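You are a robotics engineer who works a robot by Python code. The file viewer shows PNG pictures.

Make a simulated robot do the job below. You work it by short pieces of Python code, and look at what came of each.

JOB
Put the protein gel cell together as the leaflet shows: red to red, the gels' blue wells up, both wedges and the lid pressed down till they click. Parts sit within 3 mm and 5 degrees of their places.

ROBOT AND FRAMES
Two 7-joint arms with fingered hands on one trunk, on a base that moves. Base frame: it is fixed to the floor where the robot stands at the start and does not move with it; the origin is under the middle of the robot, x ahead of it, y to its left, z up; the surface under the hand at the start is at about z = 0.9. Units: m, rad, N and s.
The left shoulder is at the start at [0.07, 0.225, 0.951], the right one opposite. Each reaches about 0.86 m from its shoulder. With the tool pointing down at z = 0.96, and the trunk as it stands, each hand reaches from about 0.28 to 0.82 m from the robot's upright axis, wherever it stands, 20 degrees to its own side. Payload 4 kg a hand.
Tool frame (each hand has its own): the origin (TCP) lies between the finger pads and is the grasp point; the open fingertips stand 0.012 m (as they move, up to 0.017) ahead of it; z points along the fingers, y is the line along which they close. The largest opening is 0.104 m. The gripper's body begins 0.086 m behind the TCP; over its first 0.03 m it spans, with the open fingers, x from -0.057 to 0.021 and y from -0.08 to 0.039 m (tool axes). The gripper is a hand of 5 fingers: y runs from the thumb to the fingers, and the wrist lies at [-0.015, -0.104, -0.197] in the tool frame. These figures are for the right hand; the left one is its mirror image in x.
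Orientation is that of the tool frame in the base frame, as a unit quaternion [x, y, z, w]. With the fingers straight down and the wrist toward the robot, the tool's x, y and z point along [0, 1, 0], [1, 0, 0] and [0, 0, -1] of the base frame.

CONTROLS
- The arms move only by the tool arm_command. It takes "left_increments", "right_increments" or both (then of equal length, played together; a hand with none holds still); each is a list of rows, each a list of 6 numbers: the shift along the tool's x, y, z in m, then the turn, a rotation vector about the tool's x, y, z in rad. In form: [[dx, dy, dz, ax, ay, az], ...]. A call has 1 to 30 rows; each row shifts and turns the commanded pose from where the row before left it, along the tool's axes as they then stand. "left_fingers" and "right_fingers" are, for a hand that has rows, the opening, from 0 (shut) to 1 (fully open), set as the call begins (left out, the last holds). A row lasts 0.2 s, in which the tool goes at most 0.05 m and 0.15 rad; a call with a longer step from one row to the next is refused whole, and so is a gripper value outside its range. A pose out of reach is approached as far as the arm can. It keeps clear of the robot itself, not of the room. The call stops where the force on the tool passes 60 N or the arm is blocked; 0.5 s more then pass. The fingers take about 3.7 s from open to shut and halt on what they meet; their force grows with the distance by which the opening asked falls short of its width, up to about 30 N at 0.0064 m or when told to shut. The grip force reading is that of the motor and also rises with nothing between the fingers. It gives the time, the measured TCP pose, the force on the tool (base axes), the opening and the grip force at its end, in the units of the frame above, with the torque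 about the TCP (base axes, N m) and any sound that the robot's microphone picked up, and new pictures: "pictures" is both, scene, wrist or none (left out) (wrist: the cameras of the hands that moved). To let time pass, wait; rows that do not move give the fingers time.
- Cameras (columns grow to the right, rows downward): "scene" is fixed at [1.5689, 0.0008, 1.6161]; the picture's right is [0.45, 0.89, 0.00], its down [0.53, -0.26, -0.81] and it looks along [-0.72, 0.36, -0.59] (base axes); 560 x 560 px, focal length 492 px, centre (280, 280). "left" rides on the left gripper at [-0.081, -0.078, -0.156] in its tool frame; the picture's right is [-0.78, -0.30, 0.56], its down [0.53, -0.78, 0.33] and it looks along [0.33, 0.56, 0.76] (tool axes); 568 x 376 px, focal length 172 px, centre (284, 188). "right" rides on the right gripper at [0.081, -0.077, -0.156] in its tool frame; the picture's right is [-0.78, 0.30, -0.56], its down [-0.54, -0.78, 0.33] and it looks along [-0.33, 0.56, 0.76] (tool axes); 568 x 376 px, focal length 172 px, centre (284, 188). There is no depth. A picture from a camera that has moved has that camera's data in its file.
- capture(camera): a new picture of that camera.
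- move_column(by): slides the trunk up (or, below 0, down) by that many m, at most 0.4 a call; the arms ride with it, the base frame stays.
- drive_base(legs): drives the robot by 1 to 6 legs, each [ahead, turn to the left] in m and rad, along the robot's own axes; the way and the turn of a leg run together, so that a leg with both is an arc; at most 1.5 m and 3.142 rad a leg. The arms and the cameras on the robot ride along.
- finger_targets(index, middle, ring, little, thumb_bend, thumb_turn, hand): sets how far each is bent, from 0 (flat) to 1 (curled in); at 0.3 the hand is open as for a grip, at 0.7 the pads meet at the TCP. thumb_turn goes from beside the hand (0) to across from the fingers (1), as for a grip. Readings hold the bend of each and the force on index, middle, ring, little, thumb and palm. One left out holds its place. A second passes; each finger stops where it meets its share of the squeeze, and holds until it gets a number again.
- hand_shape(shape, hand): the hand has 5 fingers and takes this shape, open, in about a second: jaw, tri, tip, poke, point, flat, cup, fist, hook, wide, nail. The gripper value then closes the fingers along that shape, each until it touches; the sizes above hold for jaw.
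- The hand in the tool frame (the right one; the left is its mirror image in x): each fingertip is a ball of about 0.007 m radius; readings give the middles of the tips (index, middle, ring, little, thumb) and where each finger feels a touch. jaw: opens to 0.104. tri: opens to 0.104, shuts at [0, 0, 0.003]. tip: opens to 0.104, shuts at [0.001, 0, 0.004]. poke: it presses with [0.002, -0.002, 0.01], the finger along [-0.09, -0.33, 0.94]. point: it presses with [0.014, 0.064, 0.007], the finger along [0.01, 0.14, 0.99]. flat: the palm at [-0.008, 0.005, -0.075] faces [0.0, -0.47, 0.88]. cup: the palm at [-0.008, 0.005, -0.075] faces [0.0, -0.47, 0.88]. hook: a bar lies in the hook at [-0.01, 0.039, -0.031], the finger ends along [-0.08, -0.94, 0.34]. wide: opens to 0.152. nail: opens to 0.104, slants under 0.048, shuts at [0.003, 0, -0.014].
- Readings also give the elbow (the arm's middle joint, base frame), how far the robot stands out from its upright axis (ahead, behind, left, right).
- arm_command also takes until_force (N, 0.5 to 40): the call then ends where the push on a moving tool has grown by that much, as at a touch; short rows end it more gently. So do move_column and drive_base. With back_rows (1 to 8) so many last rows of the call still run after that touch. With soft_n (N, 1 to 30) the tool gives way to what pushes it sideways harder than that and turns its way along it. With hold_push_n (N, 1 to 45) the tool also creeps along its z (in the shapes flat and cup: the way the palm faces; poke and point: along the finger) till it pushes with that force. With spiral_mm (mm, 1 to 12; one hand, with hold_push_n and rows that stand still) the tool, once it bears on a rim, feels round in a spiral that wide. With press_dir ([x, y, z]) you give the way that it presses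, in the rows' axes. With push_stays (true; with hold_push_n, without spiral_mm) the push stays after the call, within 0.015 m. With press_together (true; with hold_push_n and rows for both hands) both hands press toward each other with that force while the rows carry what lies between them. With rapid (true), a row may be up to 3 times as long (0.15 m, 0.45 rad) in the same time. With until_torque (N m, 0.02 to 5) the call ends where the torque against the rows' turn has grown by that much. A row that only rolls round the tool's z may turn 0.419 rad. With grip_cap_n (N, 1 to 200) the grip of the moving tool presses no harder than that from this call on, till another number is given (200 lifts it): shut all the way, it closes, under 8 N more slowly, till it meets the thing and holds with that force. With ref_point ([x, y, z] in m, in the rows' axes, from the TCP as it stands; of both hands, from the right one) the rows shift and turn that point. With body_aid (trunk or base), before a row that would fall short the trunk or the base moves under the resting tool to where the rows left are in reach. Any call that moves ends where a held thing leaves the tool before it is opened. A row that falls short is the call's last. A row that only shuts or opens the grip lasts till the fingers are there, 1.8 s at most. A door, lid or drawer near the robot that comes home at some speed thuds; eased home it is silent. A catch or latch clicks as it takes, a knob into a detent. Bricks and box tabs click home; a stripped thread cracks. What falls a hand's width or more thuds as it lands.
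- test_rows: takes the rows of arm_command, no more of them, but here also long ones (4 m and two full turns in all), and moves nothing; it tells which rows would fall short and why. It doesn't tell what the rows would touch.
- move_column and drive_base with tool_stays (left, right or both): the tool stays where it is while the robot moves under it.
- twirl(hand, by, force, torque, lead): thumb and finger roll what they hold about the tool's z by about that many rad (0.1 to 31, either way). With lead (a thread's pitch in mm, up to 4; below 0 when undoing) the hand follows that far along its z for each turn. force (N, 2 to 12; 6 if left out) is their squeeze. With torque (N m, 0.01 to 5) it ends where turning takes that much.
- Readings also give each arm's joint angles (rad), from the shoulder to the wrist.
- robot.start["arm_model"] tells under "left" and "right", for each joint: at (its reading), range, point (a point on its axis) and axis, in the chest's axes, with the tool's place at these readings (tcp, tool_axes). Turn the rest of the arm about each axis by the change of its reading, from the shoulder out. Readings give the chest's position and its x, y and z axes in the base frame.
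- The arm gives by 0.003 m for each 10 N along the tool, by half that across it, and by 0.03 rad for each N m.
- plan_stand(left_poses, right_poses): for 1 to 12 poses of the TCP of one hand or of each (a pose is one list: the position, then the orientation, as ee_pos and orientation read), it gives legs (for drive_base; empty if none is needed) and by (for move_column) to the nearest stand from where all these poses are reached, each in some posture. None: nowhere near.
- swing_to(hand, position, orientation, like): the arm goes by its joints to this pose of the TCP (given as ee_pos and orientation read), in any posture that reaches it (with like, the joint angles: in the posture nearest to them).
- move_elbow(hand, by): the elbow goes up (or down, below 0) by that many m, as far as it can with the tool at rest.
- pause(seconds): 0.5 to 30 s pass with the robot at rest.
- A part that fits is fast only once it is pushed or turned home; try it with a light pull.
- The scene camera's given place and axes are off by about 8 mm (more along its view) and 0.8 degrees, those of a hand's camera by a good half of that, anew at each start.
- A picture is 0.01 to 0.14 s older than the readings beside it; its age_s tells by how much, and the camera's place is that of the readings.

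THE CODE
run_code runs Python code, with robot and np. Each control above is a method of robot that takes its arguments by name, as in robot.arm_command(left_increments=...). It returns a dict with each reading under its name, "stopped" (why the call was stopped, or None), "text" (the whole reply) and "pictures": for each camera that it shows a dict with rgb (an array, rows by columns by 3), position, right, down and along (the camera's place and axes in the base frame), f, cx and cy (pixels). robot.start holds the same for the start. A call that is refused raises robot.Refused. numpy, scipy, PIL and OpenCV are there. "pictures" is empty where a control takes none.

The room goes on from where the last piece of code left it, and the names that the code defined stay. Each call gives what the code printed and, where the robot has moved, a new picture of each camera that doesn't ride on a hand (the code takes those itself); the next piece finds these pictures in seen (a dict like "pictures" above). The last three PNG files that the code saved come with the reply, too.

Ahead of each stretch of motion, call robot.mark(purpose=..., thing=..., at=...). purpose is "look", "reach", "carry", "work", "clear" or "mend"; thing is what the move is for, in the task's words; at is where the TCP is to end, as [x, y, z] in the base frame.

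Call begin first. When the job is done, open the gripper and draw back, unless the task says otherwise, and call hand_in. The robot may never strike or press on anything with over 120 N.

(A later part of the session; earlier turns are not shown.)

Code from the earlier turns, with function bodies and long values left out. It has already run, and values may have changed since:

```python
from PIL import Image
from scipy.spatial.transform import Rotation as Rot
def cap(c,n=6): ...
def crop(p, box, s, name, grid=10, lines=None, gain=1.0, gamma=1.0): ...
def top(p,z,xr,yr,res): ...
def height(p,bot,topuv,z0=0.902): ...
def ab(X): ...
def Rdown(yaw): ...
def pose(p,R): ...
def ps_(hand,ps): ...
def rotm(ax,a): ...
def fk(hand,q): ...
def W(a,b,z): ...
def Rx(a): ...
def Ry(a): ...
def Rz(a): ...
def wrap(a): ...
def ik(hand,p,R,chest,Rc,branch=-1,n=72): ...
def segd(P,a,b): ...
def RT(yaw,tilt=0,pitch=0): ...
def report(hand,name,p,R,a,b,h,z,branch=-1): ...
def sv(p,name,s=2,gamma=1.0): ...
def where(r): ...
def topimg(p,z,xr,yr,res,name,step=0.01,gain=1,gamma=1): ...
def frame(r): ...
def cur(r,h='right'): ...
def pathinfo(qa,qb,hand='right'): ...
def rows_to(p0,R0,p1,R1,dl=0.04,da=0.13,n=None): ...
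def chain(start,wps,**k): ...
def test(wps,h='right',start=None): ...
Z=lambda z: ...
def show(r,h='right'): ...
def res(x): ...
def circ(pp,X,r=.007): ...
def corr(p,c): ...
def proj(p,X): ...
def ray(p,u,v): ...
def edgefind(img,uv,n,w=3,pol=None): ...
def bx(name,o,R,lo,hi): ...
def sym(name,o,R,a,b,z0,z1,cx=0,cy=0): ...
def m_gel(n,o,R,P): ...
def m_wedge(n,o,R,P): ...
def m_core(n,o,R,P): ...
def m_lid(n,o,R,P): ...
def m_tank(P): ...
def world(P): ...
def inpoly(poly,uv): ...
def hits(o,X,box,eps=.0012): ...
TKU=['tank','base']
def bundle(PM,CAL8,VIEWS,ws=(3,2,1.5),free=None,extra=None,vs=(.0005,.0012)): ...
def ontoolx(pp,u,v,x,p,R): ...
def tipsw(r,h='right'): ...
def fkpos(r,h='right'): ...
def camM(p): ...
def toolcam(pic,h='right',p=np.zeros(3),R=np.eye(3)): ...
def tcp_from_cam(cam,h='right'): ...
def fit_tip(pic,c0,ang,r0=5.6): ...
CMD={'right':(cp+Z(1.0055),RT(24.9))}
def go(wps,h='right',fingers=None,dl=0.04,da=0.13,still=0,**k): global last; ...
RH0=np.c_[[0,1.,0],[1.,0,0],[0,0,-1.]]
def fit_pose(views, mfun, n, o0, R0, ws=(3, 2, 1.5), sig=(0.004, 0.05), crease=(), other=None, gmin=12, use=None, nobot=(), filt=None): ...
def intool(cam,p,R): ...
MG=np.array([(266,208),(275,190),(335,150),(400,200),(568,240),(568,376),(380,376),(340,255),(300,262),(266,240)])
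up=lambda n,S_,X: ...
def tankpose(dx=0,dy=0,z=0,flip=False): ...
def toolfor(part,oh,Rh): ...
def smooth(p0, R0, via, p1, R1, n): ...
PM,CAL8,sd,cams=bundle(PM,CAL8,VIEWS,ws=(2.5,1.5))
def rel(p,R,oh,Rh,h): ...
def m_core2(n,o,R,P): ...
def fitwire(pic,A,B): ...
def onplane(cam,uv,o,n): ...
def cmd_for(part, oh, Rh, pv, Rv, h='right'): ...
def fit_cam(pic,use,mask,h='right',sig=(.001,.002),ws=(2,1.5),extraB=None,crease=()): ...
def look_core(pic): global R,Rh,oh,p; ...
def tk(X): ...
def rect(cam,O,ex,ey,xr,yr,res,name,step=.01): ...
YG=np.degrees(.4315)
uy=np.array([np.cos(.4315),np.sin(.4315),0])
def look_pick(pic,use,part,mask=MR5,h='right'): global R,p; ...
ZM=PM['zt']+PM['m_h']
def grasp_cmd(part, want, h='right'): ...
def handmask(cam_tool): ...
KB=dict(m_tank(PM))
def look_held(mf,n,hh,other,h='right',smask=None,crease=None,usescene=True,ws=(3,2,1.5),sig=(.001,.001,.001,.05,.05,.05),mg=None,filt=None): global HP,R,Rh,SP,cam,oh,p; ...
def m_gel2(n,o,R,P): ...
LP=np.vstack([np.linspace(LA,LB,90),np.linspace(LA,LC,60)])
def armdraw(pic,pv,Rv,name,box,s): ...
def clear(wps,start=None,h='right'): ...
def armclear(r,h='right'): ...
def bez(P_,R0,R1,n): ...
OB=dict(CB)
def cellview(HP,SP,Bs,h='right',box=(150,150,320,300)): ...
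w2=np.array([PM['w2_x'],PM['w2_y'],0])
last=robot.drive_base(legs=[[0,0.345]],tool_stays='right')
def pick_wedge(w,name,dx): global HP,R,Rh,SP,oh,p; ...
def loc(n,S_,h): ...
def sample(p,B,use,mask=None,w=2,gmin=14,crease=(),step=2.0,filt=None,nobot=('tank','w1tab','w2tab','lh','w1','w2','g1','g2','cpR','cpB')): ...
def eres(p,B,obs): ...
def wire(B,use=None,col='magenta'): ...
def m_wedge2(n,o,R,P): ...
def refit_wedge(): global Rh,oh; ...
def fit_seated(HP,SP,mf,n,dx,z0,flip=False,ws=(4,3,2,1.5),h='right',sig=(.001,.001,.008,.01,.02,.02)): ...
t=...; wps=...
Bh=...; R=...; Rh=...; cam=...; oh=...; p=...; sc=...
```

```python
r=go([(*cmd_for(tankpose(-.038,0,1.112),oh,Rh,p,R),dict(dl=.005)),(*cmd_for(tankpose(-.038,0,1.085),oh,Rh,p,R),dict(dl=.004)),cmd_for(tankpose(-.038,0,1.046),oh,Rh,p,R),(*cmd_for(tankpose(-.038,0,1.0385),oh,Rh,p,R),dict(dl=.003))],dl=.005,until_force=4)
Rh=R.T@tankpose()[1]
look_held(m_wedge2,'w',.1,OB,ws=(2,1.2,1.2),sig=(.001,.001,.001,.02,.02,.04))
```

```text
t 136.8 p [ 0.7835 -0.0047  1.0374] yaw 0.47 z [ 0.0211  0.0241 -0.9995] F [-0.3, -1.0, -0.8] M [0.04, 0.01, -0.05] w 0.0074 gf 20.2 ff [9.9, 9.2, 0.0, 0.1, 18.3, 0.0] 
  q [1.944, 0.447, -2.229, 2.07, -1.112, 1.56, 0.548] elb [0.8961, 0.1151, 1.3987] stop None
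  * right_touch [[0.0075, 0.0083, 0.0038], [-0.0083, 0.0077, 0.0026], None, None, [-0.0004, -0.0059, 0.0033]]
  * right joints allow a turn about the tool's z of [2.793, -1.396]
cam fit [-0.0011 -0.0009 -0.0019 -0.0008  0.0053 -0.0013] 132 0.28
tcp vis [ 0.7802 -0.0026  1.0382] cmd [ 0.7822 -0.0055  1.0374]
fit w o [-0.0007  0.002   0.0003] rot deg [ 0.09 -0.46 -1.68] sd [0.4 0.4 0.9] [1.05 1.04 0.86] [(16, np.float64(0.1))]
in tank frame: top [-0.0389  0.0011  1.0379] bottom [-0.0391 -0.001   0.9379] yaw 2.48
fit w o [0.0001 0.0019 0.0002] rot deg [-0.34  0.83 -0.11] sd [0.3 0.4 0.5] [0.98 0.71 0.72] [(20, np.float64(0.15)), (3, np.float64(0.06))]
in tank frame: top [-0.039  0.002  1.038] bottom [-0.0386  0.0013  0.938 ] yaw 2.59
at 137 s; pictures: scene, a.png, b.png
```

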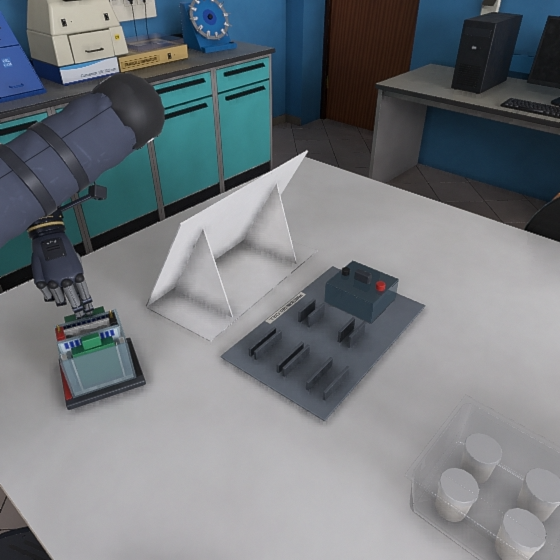

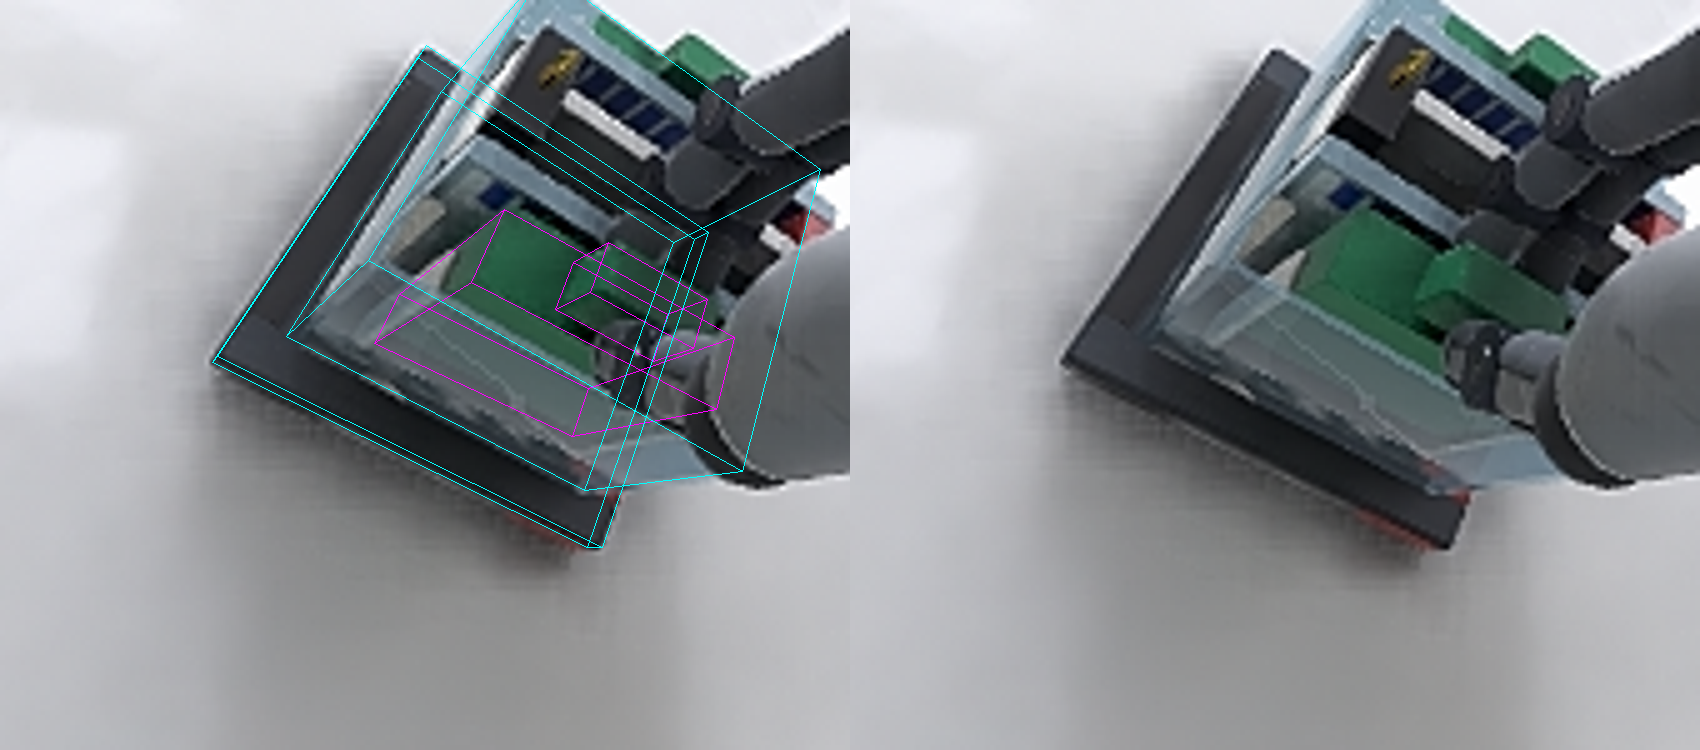

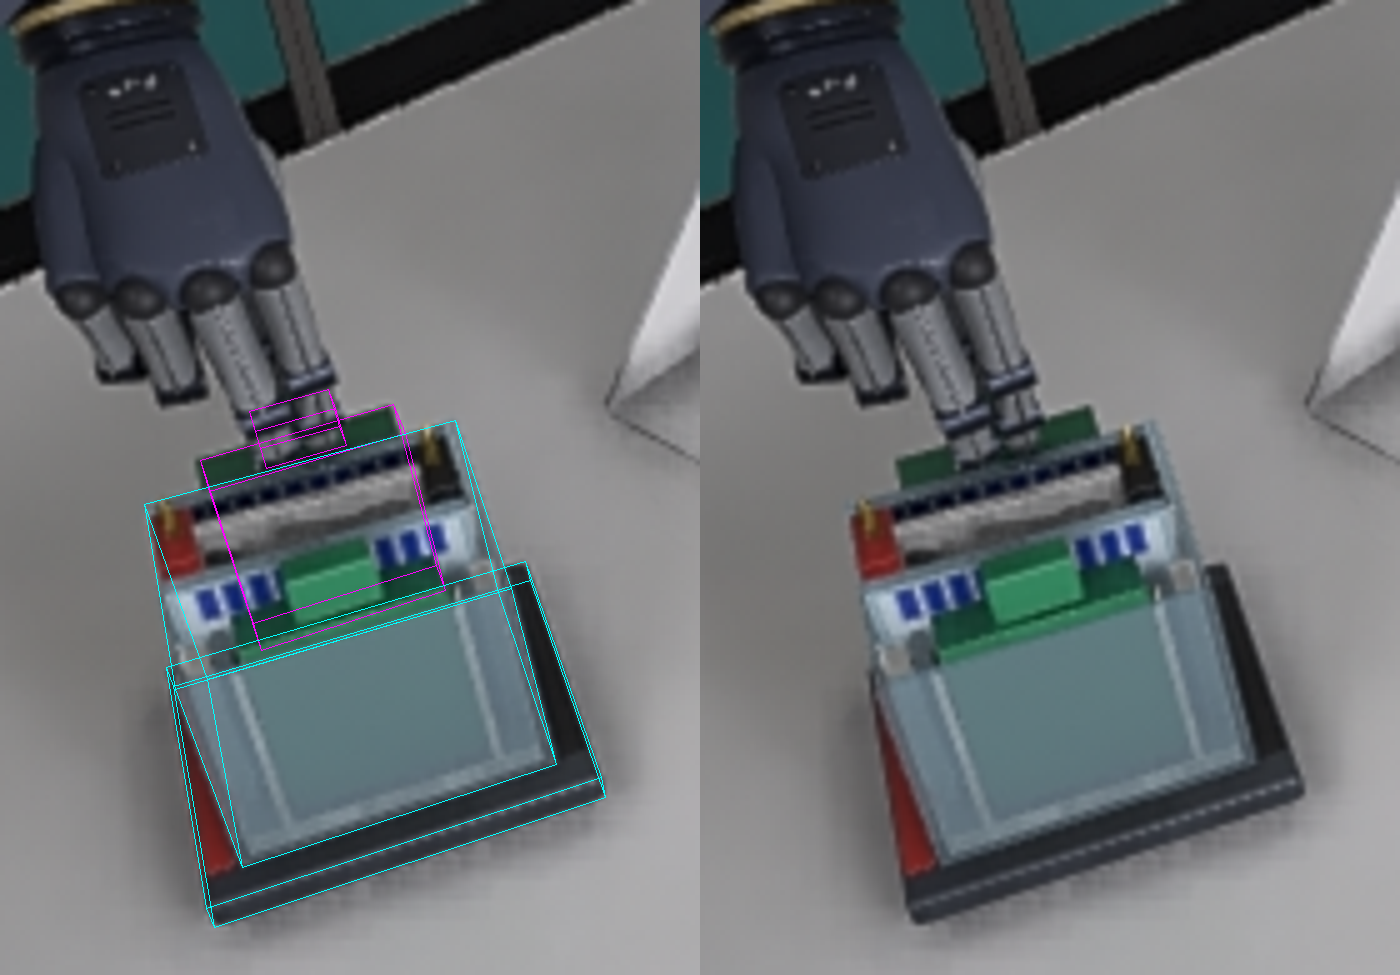

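```python
c0=CMD['right']
robot.mark(purpose="clear",thing="second wedge",at=(c0[0]+Z(.022)).tolist())
r=go([(c0[0]+[0,0,.001],c0[1],dict(n=3))],fingers=.2)
if r['right_gripper_width']>.015:
    r=go([(c0[0]+[0.002,-.003,.022],RT(-1))],dl=.011,grip_cap_n=200)
    robot.mark(purpose="work",thing="second wedge",at=tankpose(-.036,-.002,1.036)[0].tolist())
    last=robot.hand_shape(shape='poke',hand='right');show(last);print(last['right_fingertips'])
R22=cap('right');S22=cap('scene')
OB.update(m_wedge2('wB',*tankpose(-.038,0,1.029),PM))
MP=np.array([(262,205),(270,185),(335,150),(400,200),(400,300),(300,285),(280,256),(262,232)])
def look_poke(HP,SP):
    global p,R,cam
    cam=fit_cam(HP,['table','base','cB','wAtab','gB'],MP,extraB={**KB,**OB},sig=(.0015,.003),ws=(3,2,1.2));p,R=tcp_from_cam(cam)
    tip=p+R@last['right_fingertips'][0];print('tcp',p,'tip in tank',tankpose()[1].T@(tip-tankpose()[0]))
    L=wire(OB,['wAtab','wBtab'])
    a=crop(cam,(180,150,330,290),5,'a.png',lines=L+circ(cam,tip),grid=0);b=crop(cam,(180,150,330,290),5,'a.png',grid=0);Image.fromarray(np.hstack([a,b])).save('a.png')
    sc=corr(SP,CAL8[0]);a=crop(sc,(35,275,155,420),7,'b.png',lines=L+circ(sc,tip)+wire(KB,['base'],'cyan'),grid=0);b=crop(sc,(35,275,155,420),7,'b.png',grid=0);Image.fromarray(np.hstack([a,b])).save('b.png')
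look_poke(R22,S22)
```

```text
t 138.6 p [ 0.7833 -0.0047  1.0373] yaw 0.47 z [ 0.0183  0.0241 -0.9995] F [-0.4, 0.1, 0.1] M [0.01, 0.01, -0.03] w 0.0218 gf 0.0 ff [0.1, 0.0, 0.1, 0.1, 0.0, 0.0] 
  q [1.944, 0.447, -2.229, 2.072, -1.114, 1.56, 0.546] elb [0.8961, 0.1151, 1.3987] stop None
  * right joints allow a turn about the tool's z of [2.793, -1.396]
t 139.5 p [ 0.7859 -0.0074  1.0582] yaw -1.13 z [ 0.0056 -0.0057 -1.    ] F [-0.3, -0.3, 0.0] M [0.0, -0.01, 0.01] w 0.0218 gf 0.1 ff [0.0, 0.1, 0.0, 0.0, 0.1, 0.0] 
  q [2.0, 0.483, -2.213, 2.091, -1.051, 1.571, 0.529] elb [0.9077, 0.1171, 1.4132] stop None
  * right joints allow a turn about the tool's z of [2.793, -1.222]
t 141.1 p [ 0.7858 -0.0071  1.0584] yaw -1.13 z [ 0.007  -0.0043 -1.    ] F [-1.1, -0.1, -0.4] M [-0.02, -0.01, 0.01] w 0.0 gf 0.0 ff [0.0, 0.0, 0.1, 0.0, 0.0, 0.0] 
  q [2.0, 0.483, -2.211, 2.091, -1.051, 1.571, 0.529] elb [0.9077, 0.1171, 1.4132] stop None
[[0.0027, 0.0066, 0.005], [-0.0087, -0.0026, -0.0425], [-0.0251, -0.0073, -0.0519], [-0.039, -0.0094, -0.056], [0.0103, 0.0, -0.0382]]
cam fit [-0.0021 -0.0019 -0.0025 -0.0001  0.0035 -0.0025] 118 0.3
tcp [ 0.782  -0.0053  1.0605] tip in tank [-0.0324  0.0018  1.0555]
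at 141 s; pictures: scene, a.png, b.png
```

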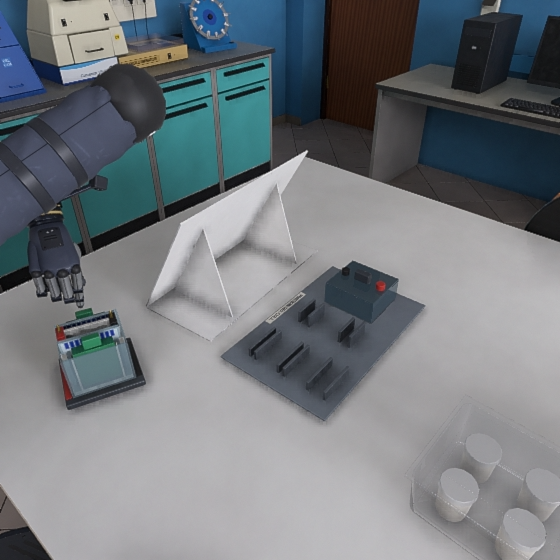

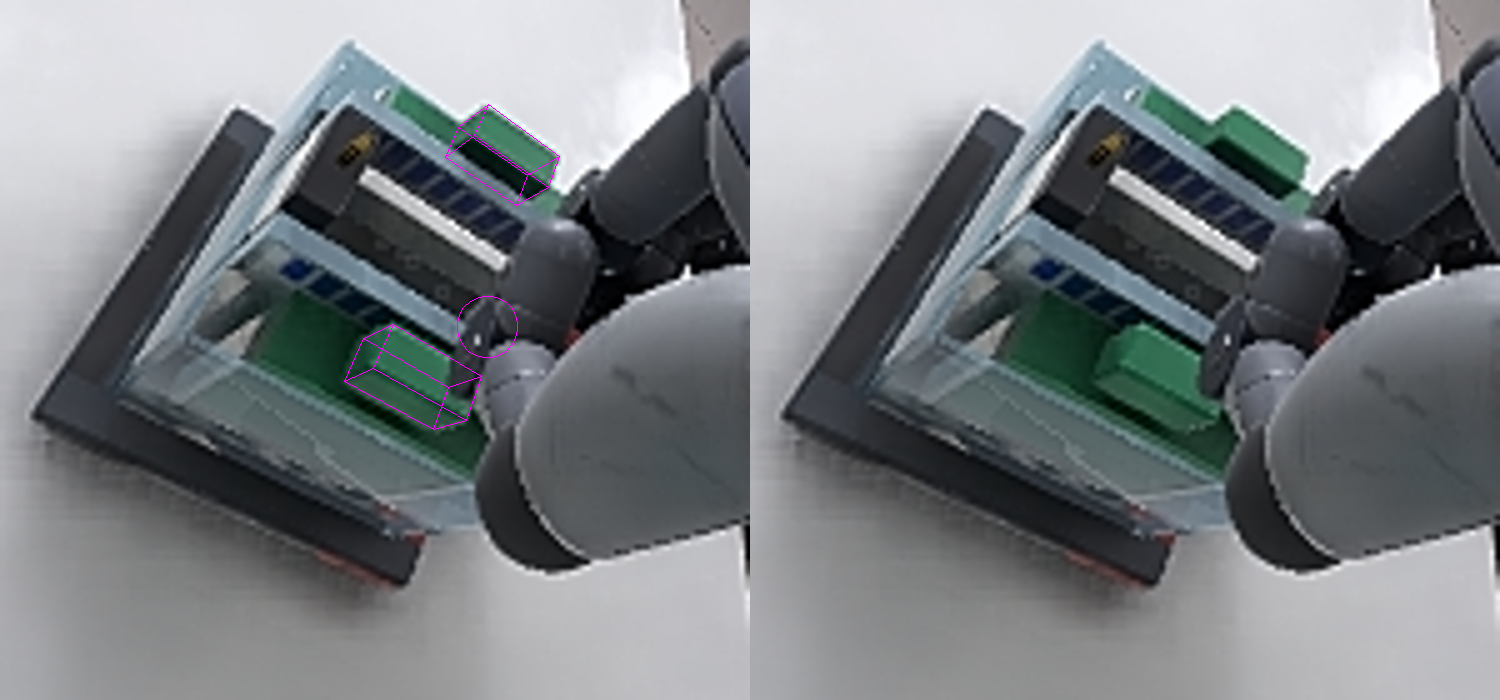

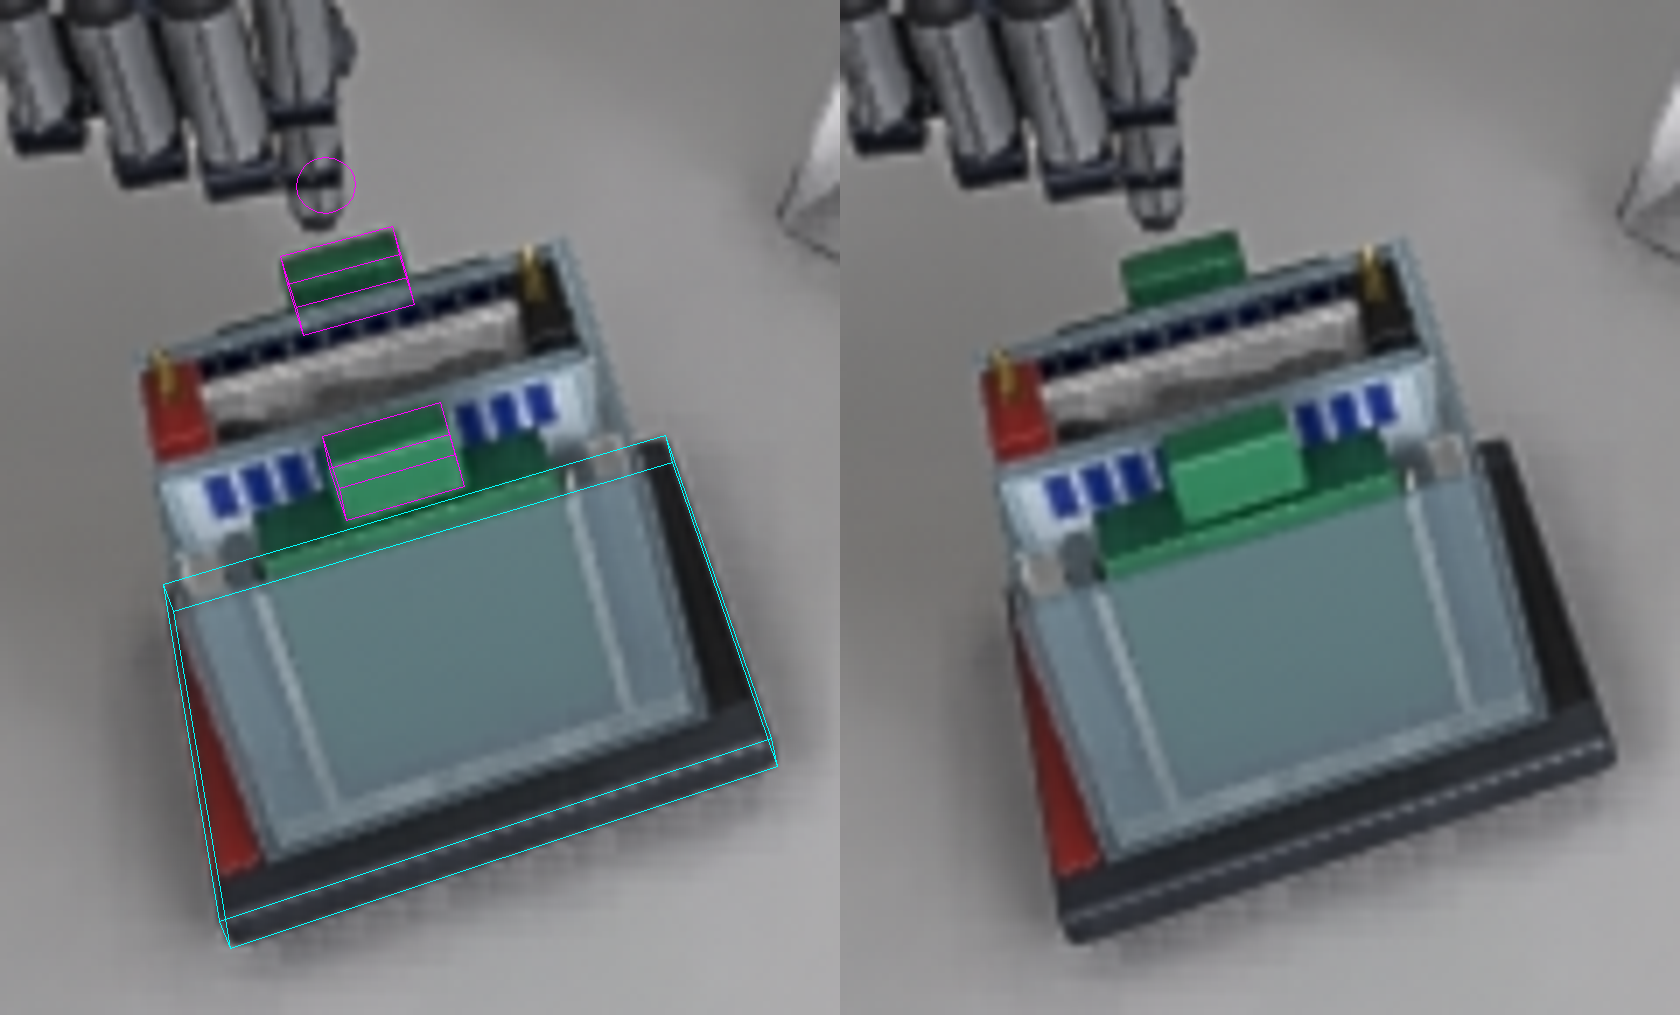

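```python
c0=CMD['right']
r=go([(c0[0]+[-.004,-.001,-.013],c0[1])],dl=.005)
print(last['right_fingertips'],tankpose()[1].T@(tipsw(last)[0]-tankpose()[0]))
R23=cap('right');S23=cap('scene');look_poke(R23,S23)
```

```text
t 142.1 p [ 0.782  -0.0097  1.0451] yaw -1.13 z [ 0.007  -0.0043 -1.    ] F [0.4, -0.3, -1.1] M [-0.02, 0.0, 0.02] w 0.0 gf 0.0 ff [0.1, 0.1, 0.1, 0.1, 0.0, 0.0] 
  q [1.969, 0.466, -2.222, 2.077, -1.073, 1.552, 0.538] elb [0.9027, 0.1192, 1.4057] stop None
  * right joints allow a turn about the tool's z of [2.618, -1.222]
[[0.0033, 0.0013, 0.0035], [-0.0088, -0.0046, -0.0471], [-0.0253, -0.0064, -0.0553], [-0.0361, -0.0088, -0.0609], [0.0056, -0.0023, -0.0404]] [-0.0377 -0.002   1.0416]
cam fit [-0.0021 -0.0009 -0.0011  0.0025  0.0056 -0.0011] 122 0.29
tcp [ 0.7794 -0.0067  1.0467] tip in tank [-0.0403  0.001   1.0432]
at 142 s; pictures: scene, a.png, b.png
```

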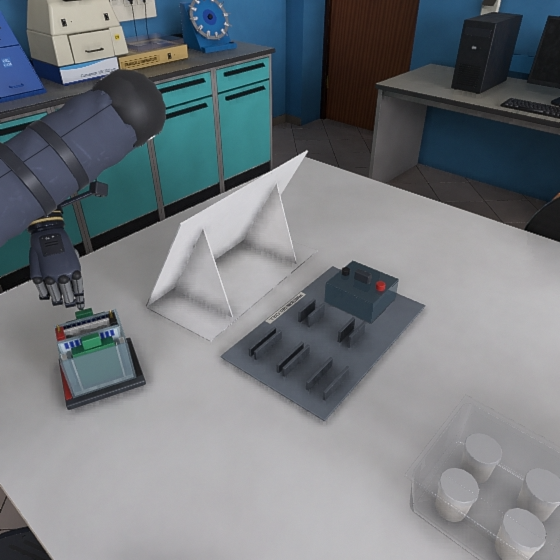

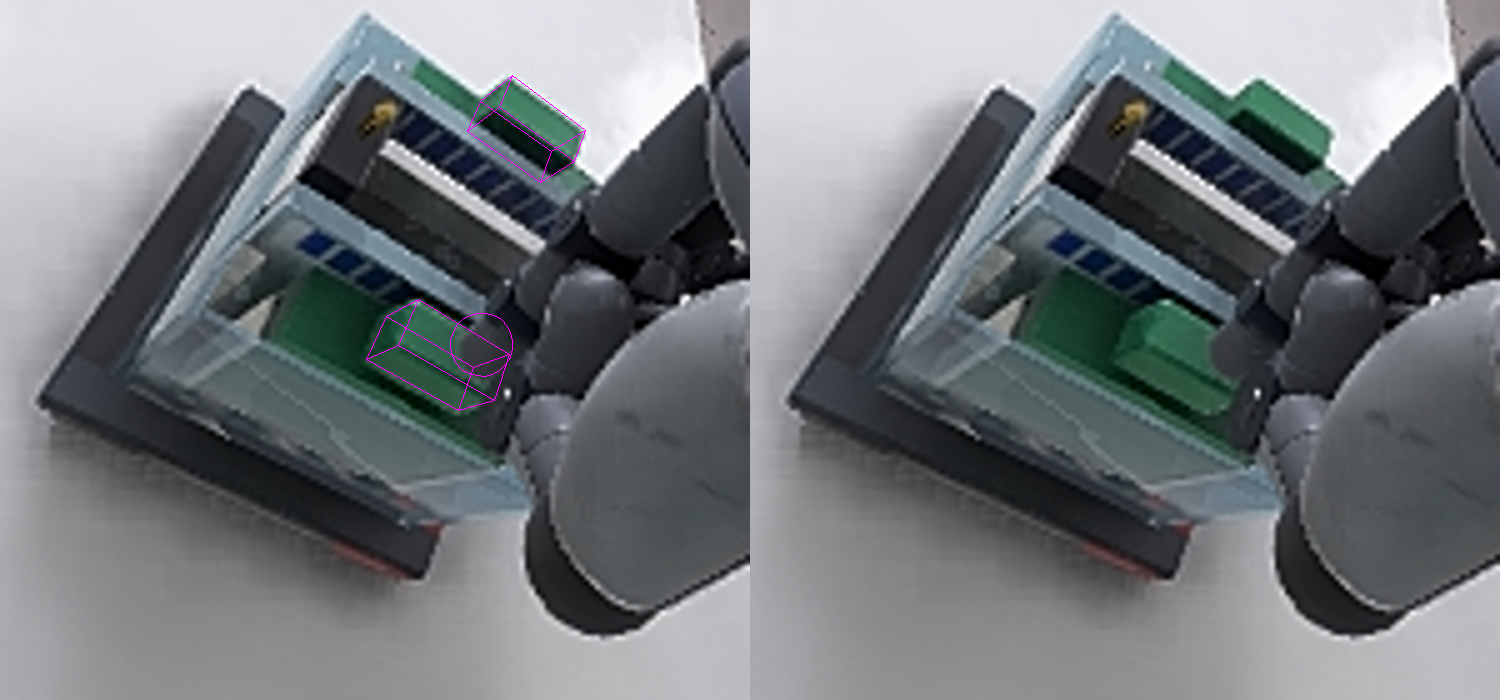

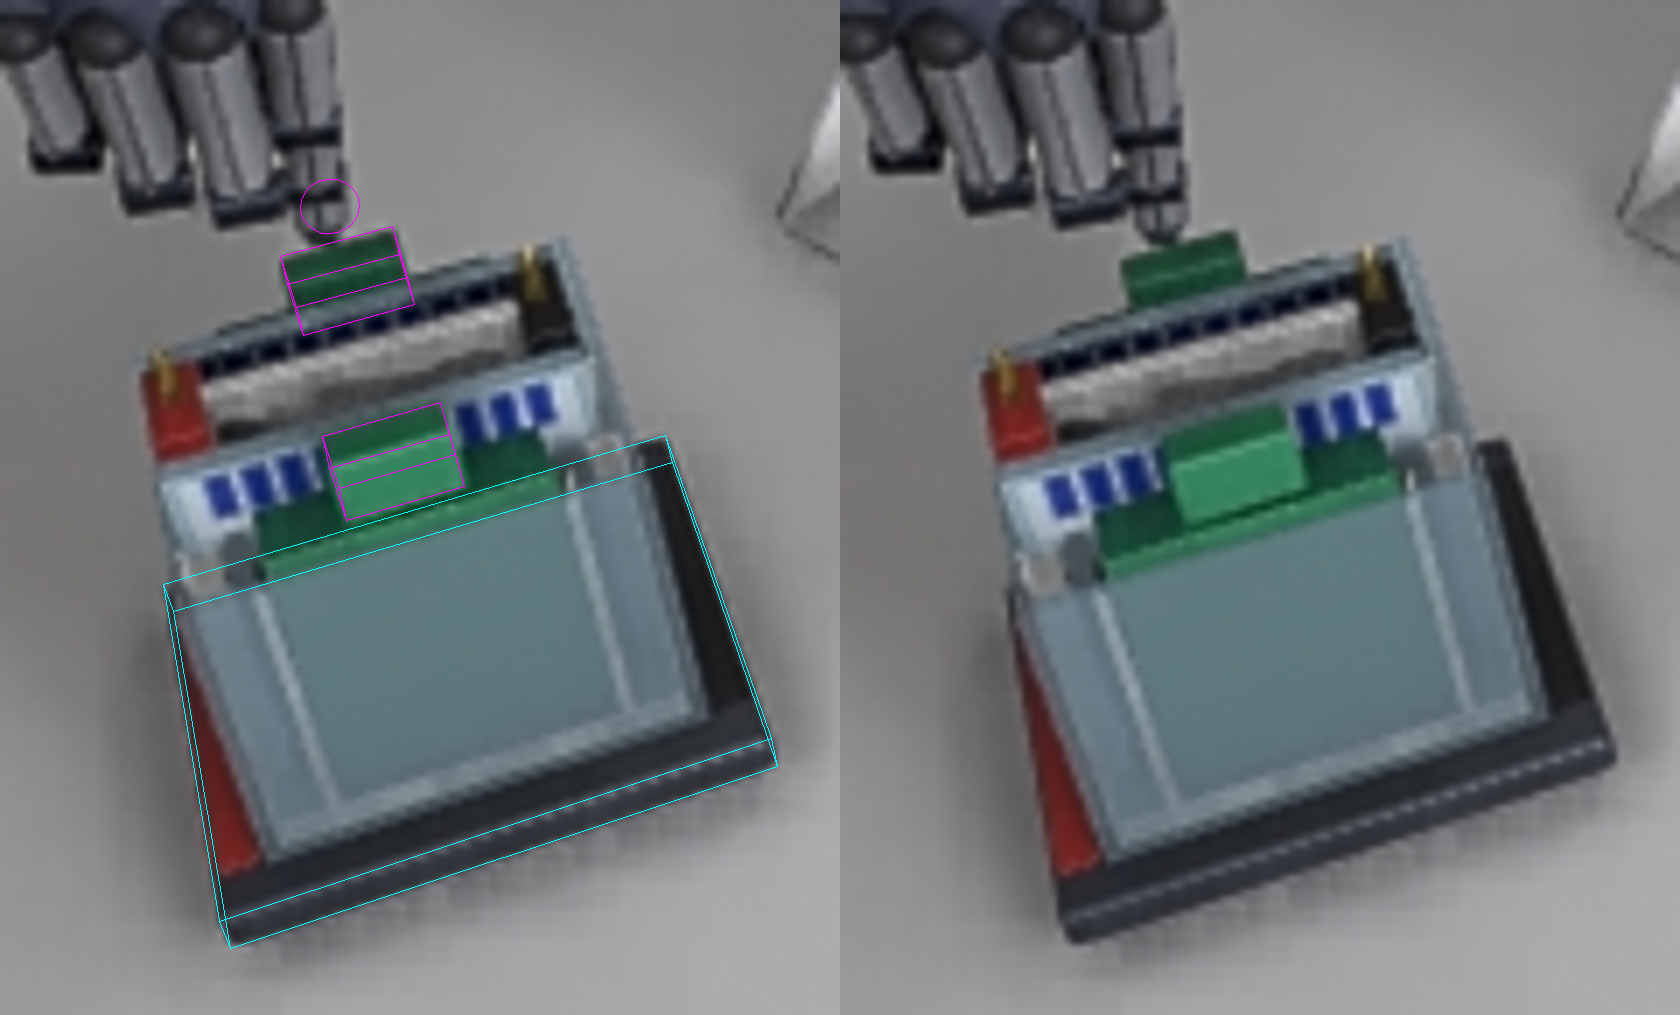

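```python
c0=CMD['right'];cB0=c0
r=go([(c0[0]+[.0015,.0005,-.005],c0[1],dict(n=2)),(c0[0]+[.0015,.0005,-.022],c0[1])],dl=.0015,until_force=20)
print(last['right_fingertips'],tankpose()[1].T@(tipsw(last)[0]-tankpose()[0]))
print([l for l in r['text'].split('\n') if 'sound' in l.lower() or 'click' in l.lower()])
R24=cap('right');S24=cap('scene');look_poke(R24,S24)
```

```text
t 144.8 p [ 0.7837 -0.0095  1.0382] yaw -1.14 z [ 0.0099  0.0041 -0.9999] F [0.4, 0.7, 0.5] M [0.0, -0.05, 0.0] w 0.0 gf 0.0 ff [0.2, 0.0, 0.0, 0.0, 0.0, 0.1] 
  q [1.951, 0.459, -2.229, 2.077, -1.091, 1.545, 0.55] elb [0.8967, 0.1191, 1.4007] stop stopped in row 11 (right hand): the force on the tool changed by as much as was asked; the commanded pose now lies on the row's line, as far along as the tool got
  * right joints allow a turn about the tool's z of [2.618, -1.396]
  * heard snap
  * stopped in row 11 (right hand) the force on the tool changed by as much as was asked; the commanded pose now lies on the row's line, as far along as the tool got
[[0.0032, -0.0006, 0.0017], [-0.0088, -0.0046, -0.0471], [-0.0253, -0.0064, -0.0553], [-0.0361, -0.0088, -0.0609], [0.0065, -0.0041, -0.041]] [-0.0379 -0.0018  1.0365]
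[]
cam fit [-0.002   0.     -0.0014  0.0011  0.0051 -0.0017] 123 0.27
tcp [ 0.7805 -0.0066  1.0389] tip in tank [-0.0411  0.001   1.0372]
at 145 s; pictures: scene, a.png, b.png
```

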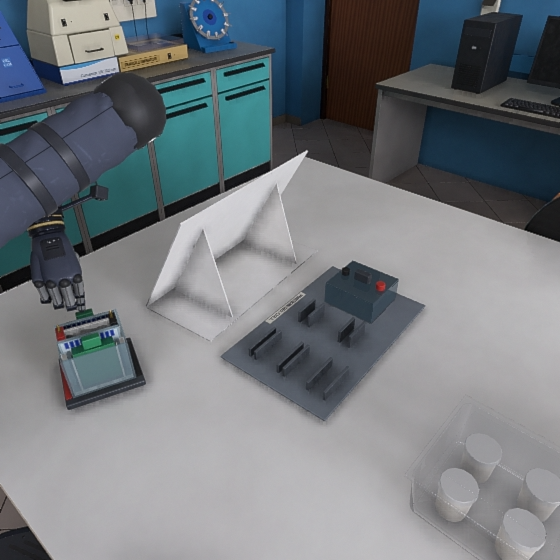

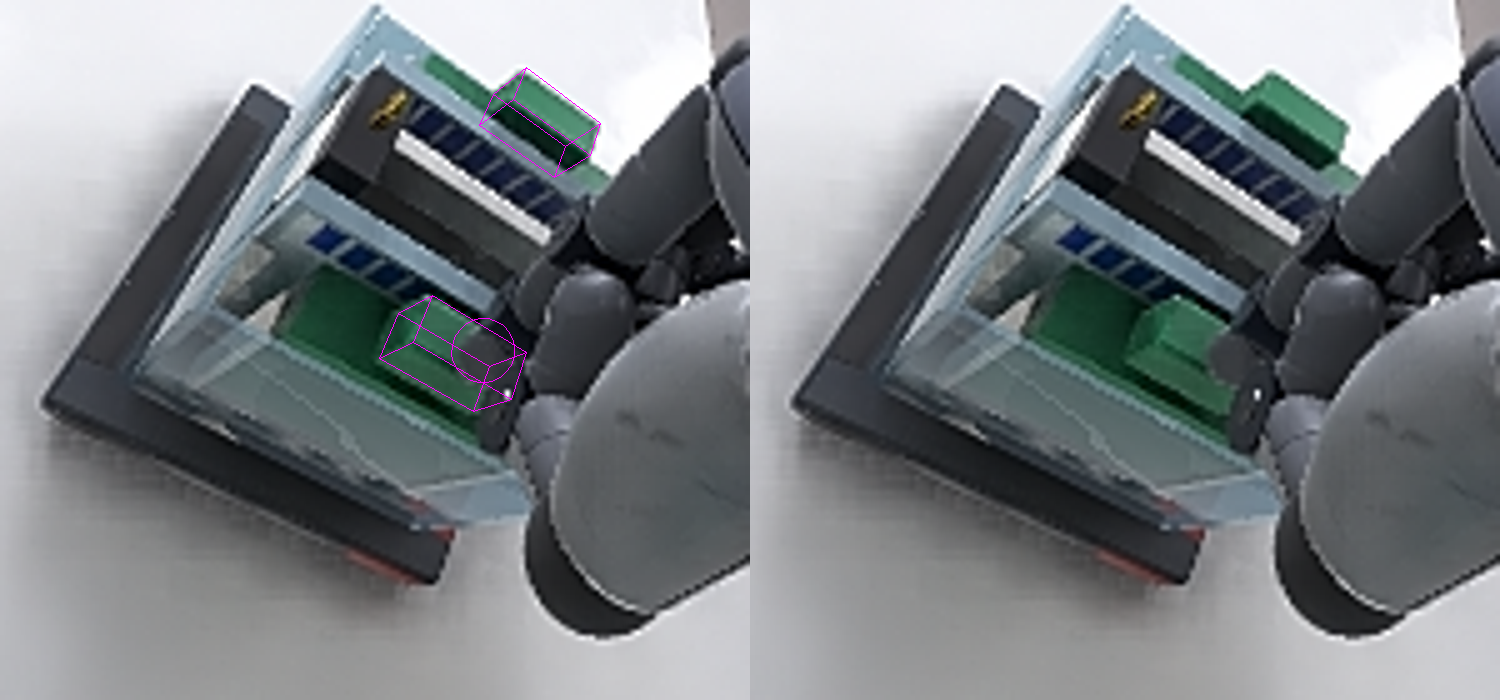

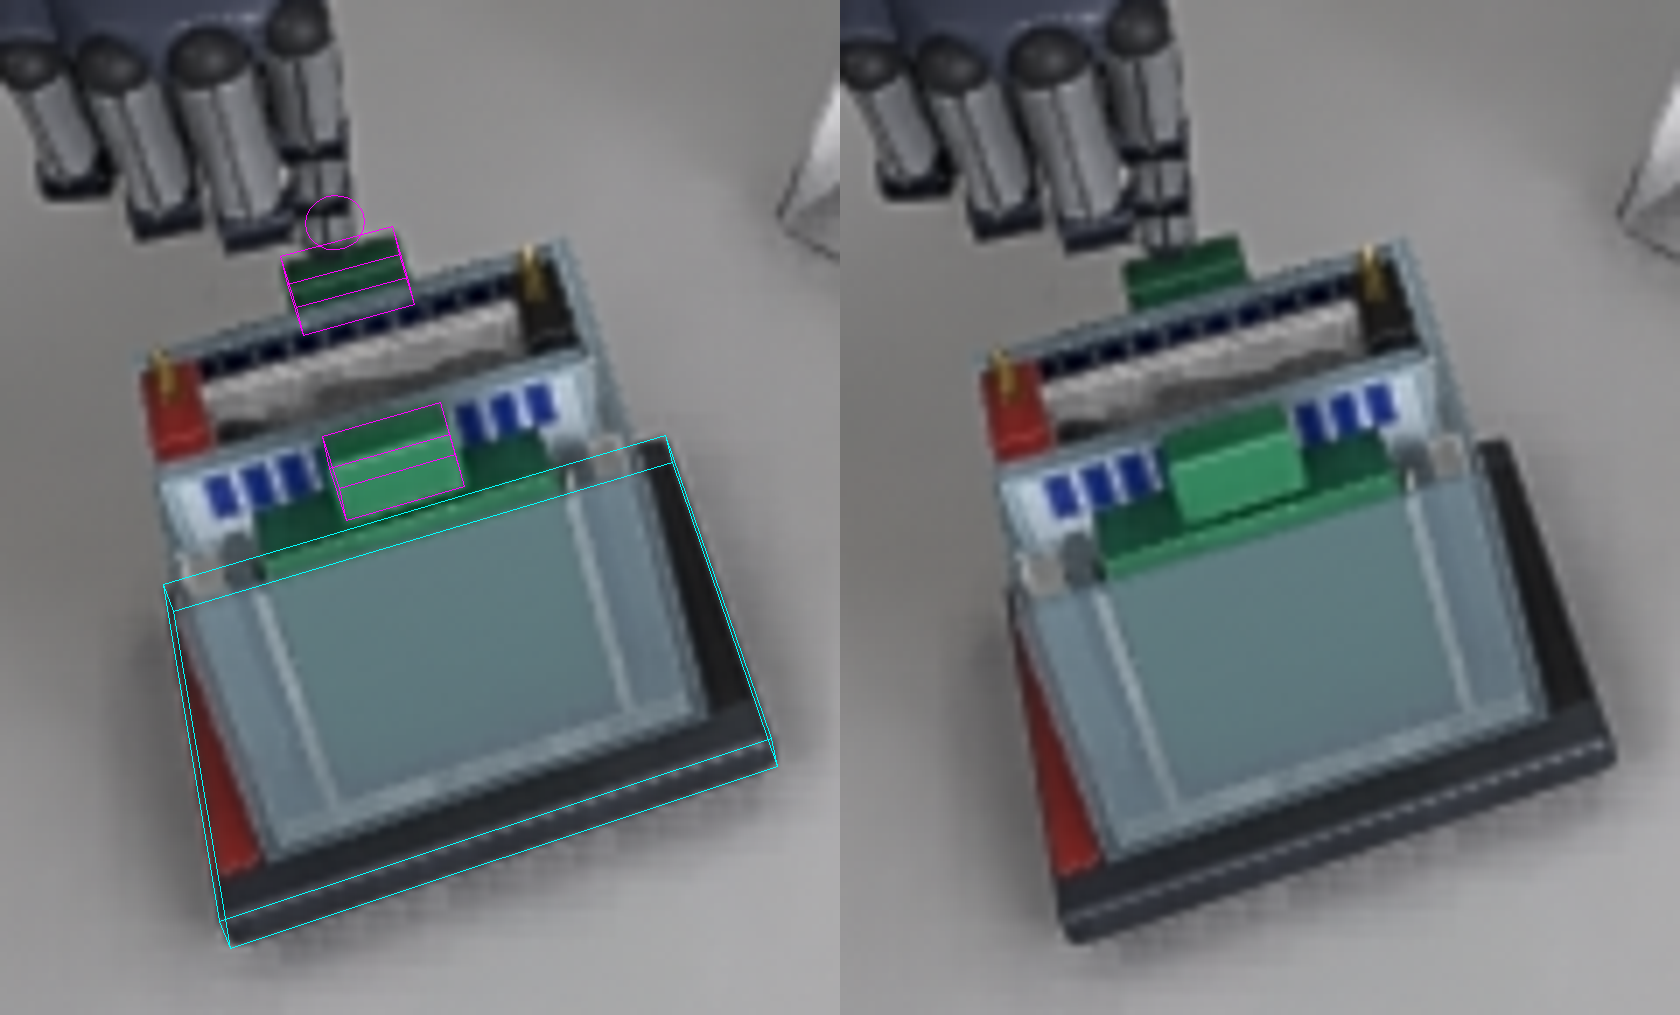

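```python
c0=CMD['right'];pa=c0[0]+tankpose()[1]@[.0775,.001,0]
robot.mark(purpose="work",thing="first wedge",at=pa.tolist())
r=go(bez([c0[0],c0[0]+Z(.025),pa+Z(.025),pa+Z(.006)],c0[1],c0[1],7))
print(last['right_fingertips'],tankpose()[1].T@(tipsw(last)[0]-tankpose()[0]))
R25=cap('right');S25=cap('scene');look_poke(R25,S25)
tv=tankpose()[1].T@(p+R@last['right_fingertips'][0]-tankpose()[0]);tr=tankpose()[1].T@(tipsw(last)[0]-tankpose()[0]);tm=(tv+tr)/2
d=np.array([.039-tm[0],-tm[1],0]);print(d)
if np.linalg.norm(d)<.005:
    c0=CMD['right']
    r=go([(c0[0]+d-Z(.004),c0[1],dict(n=2)),(c0[0]+d-Z(.022),c0[1])],dl=.0015,until_force=20)
    print(last['right_fingertips'],tankpose()[1].T@(tipsw(last)[0]-tankpose()[0]))
    R26=cap('right');S26=cap('scene');look_poke(R26,S26)
```

```text
t 146.7 p [ 0.8602 -0.0092  1.0434] yaw -1.13 z [ 0.0056 -0.0029 -1.    ] F [-0.3, 0.0, 0.4] M [-0.01, 0.03, -0.04] w 0.0 gf 0.0 ff [0.1, 0.0, 0.1, 0.0, 0.1, 0.0] 
  q [1.976, 0.702, -2.262, 2.318, -1.21, 1.578, 0.606] elb [0.9758, 0.1354, 1.3915] stop None
  * right joints allow a turn about the tool's z of [2.618, -0.524]
[[0.0031, 0.0006, 0.0033], [-0.0088, -0.0046, -0.0471], [-0.0253, -0.0064, -0.0553], [-0.0361, -0.0088, -0.0609], [0.0068, -0.0026, -0.0408]] [ 0.0398 -0.0004  1.0401]
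cam fit [-0.0031 -0.0009 -0.0002  0.0022  0.0064 -0.0013] 124 0.17
tcp [ 0.8586 -0.0063  1.0436] tip in tank [0.0382 0.0025 1.0403]
[-0.    -0.001  0.   ]
t 149.2 p [ 0.86   -0.008   1.0381] yaw -1.05 z [ 0.0114  0.0055 -0.9999] F [0.7, 1.1, 5.2] M [0.06, -0.02, -0.02] w 0.0 gf 0.0 ff [5.2, 0.0, 0.1, 0.1, 0.1, 0.0] 
  q [1.918, 0.719, -2.21, 2.316, -1.236, 1.621, 0.635] elb [0.9793, 0.1421, 1.3776] stop stopped in row 10 (right hand): the force on the tool changed by as much as was asked; the commanded pose now lies on the row's line, as far along as the tool got
  * right_touch [[0.005, 0.0037, 0.0102], None, None, None, None]
  * right joints allow a turn about the tool's z of [2.618, -0.698]
  * heard snap
  * stopped in row 10 (right hand) the force on the tool changed by as much as was asked; the commanded pose now lies on the row's line, as far along as the tool got
[[0.0025, 0.0007, 0.0032], [-0.0088, -0.0046, -0.0471], [-0.0253, -0.0064, -0.0553], [-0.0361, -0.0088, -0.0609], [0.0068, -0.0026, -0.0408]] [0.0397 0.0002 1.0349]
cam fit [-0.0033 -0.0016 -0.0007 -0.0003  0.0082 -0.0034] 121 0.17
tcp [ 0.8591 -0.0069  1.0397] tip in tank [0.0388 0.0013 1.0365]
at 149 s; pictures: scene, a.png, b.png
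```

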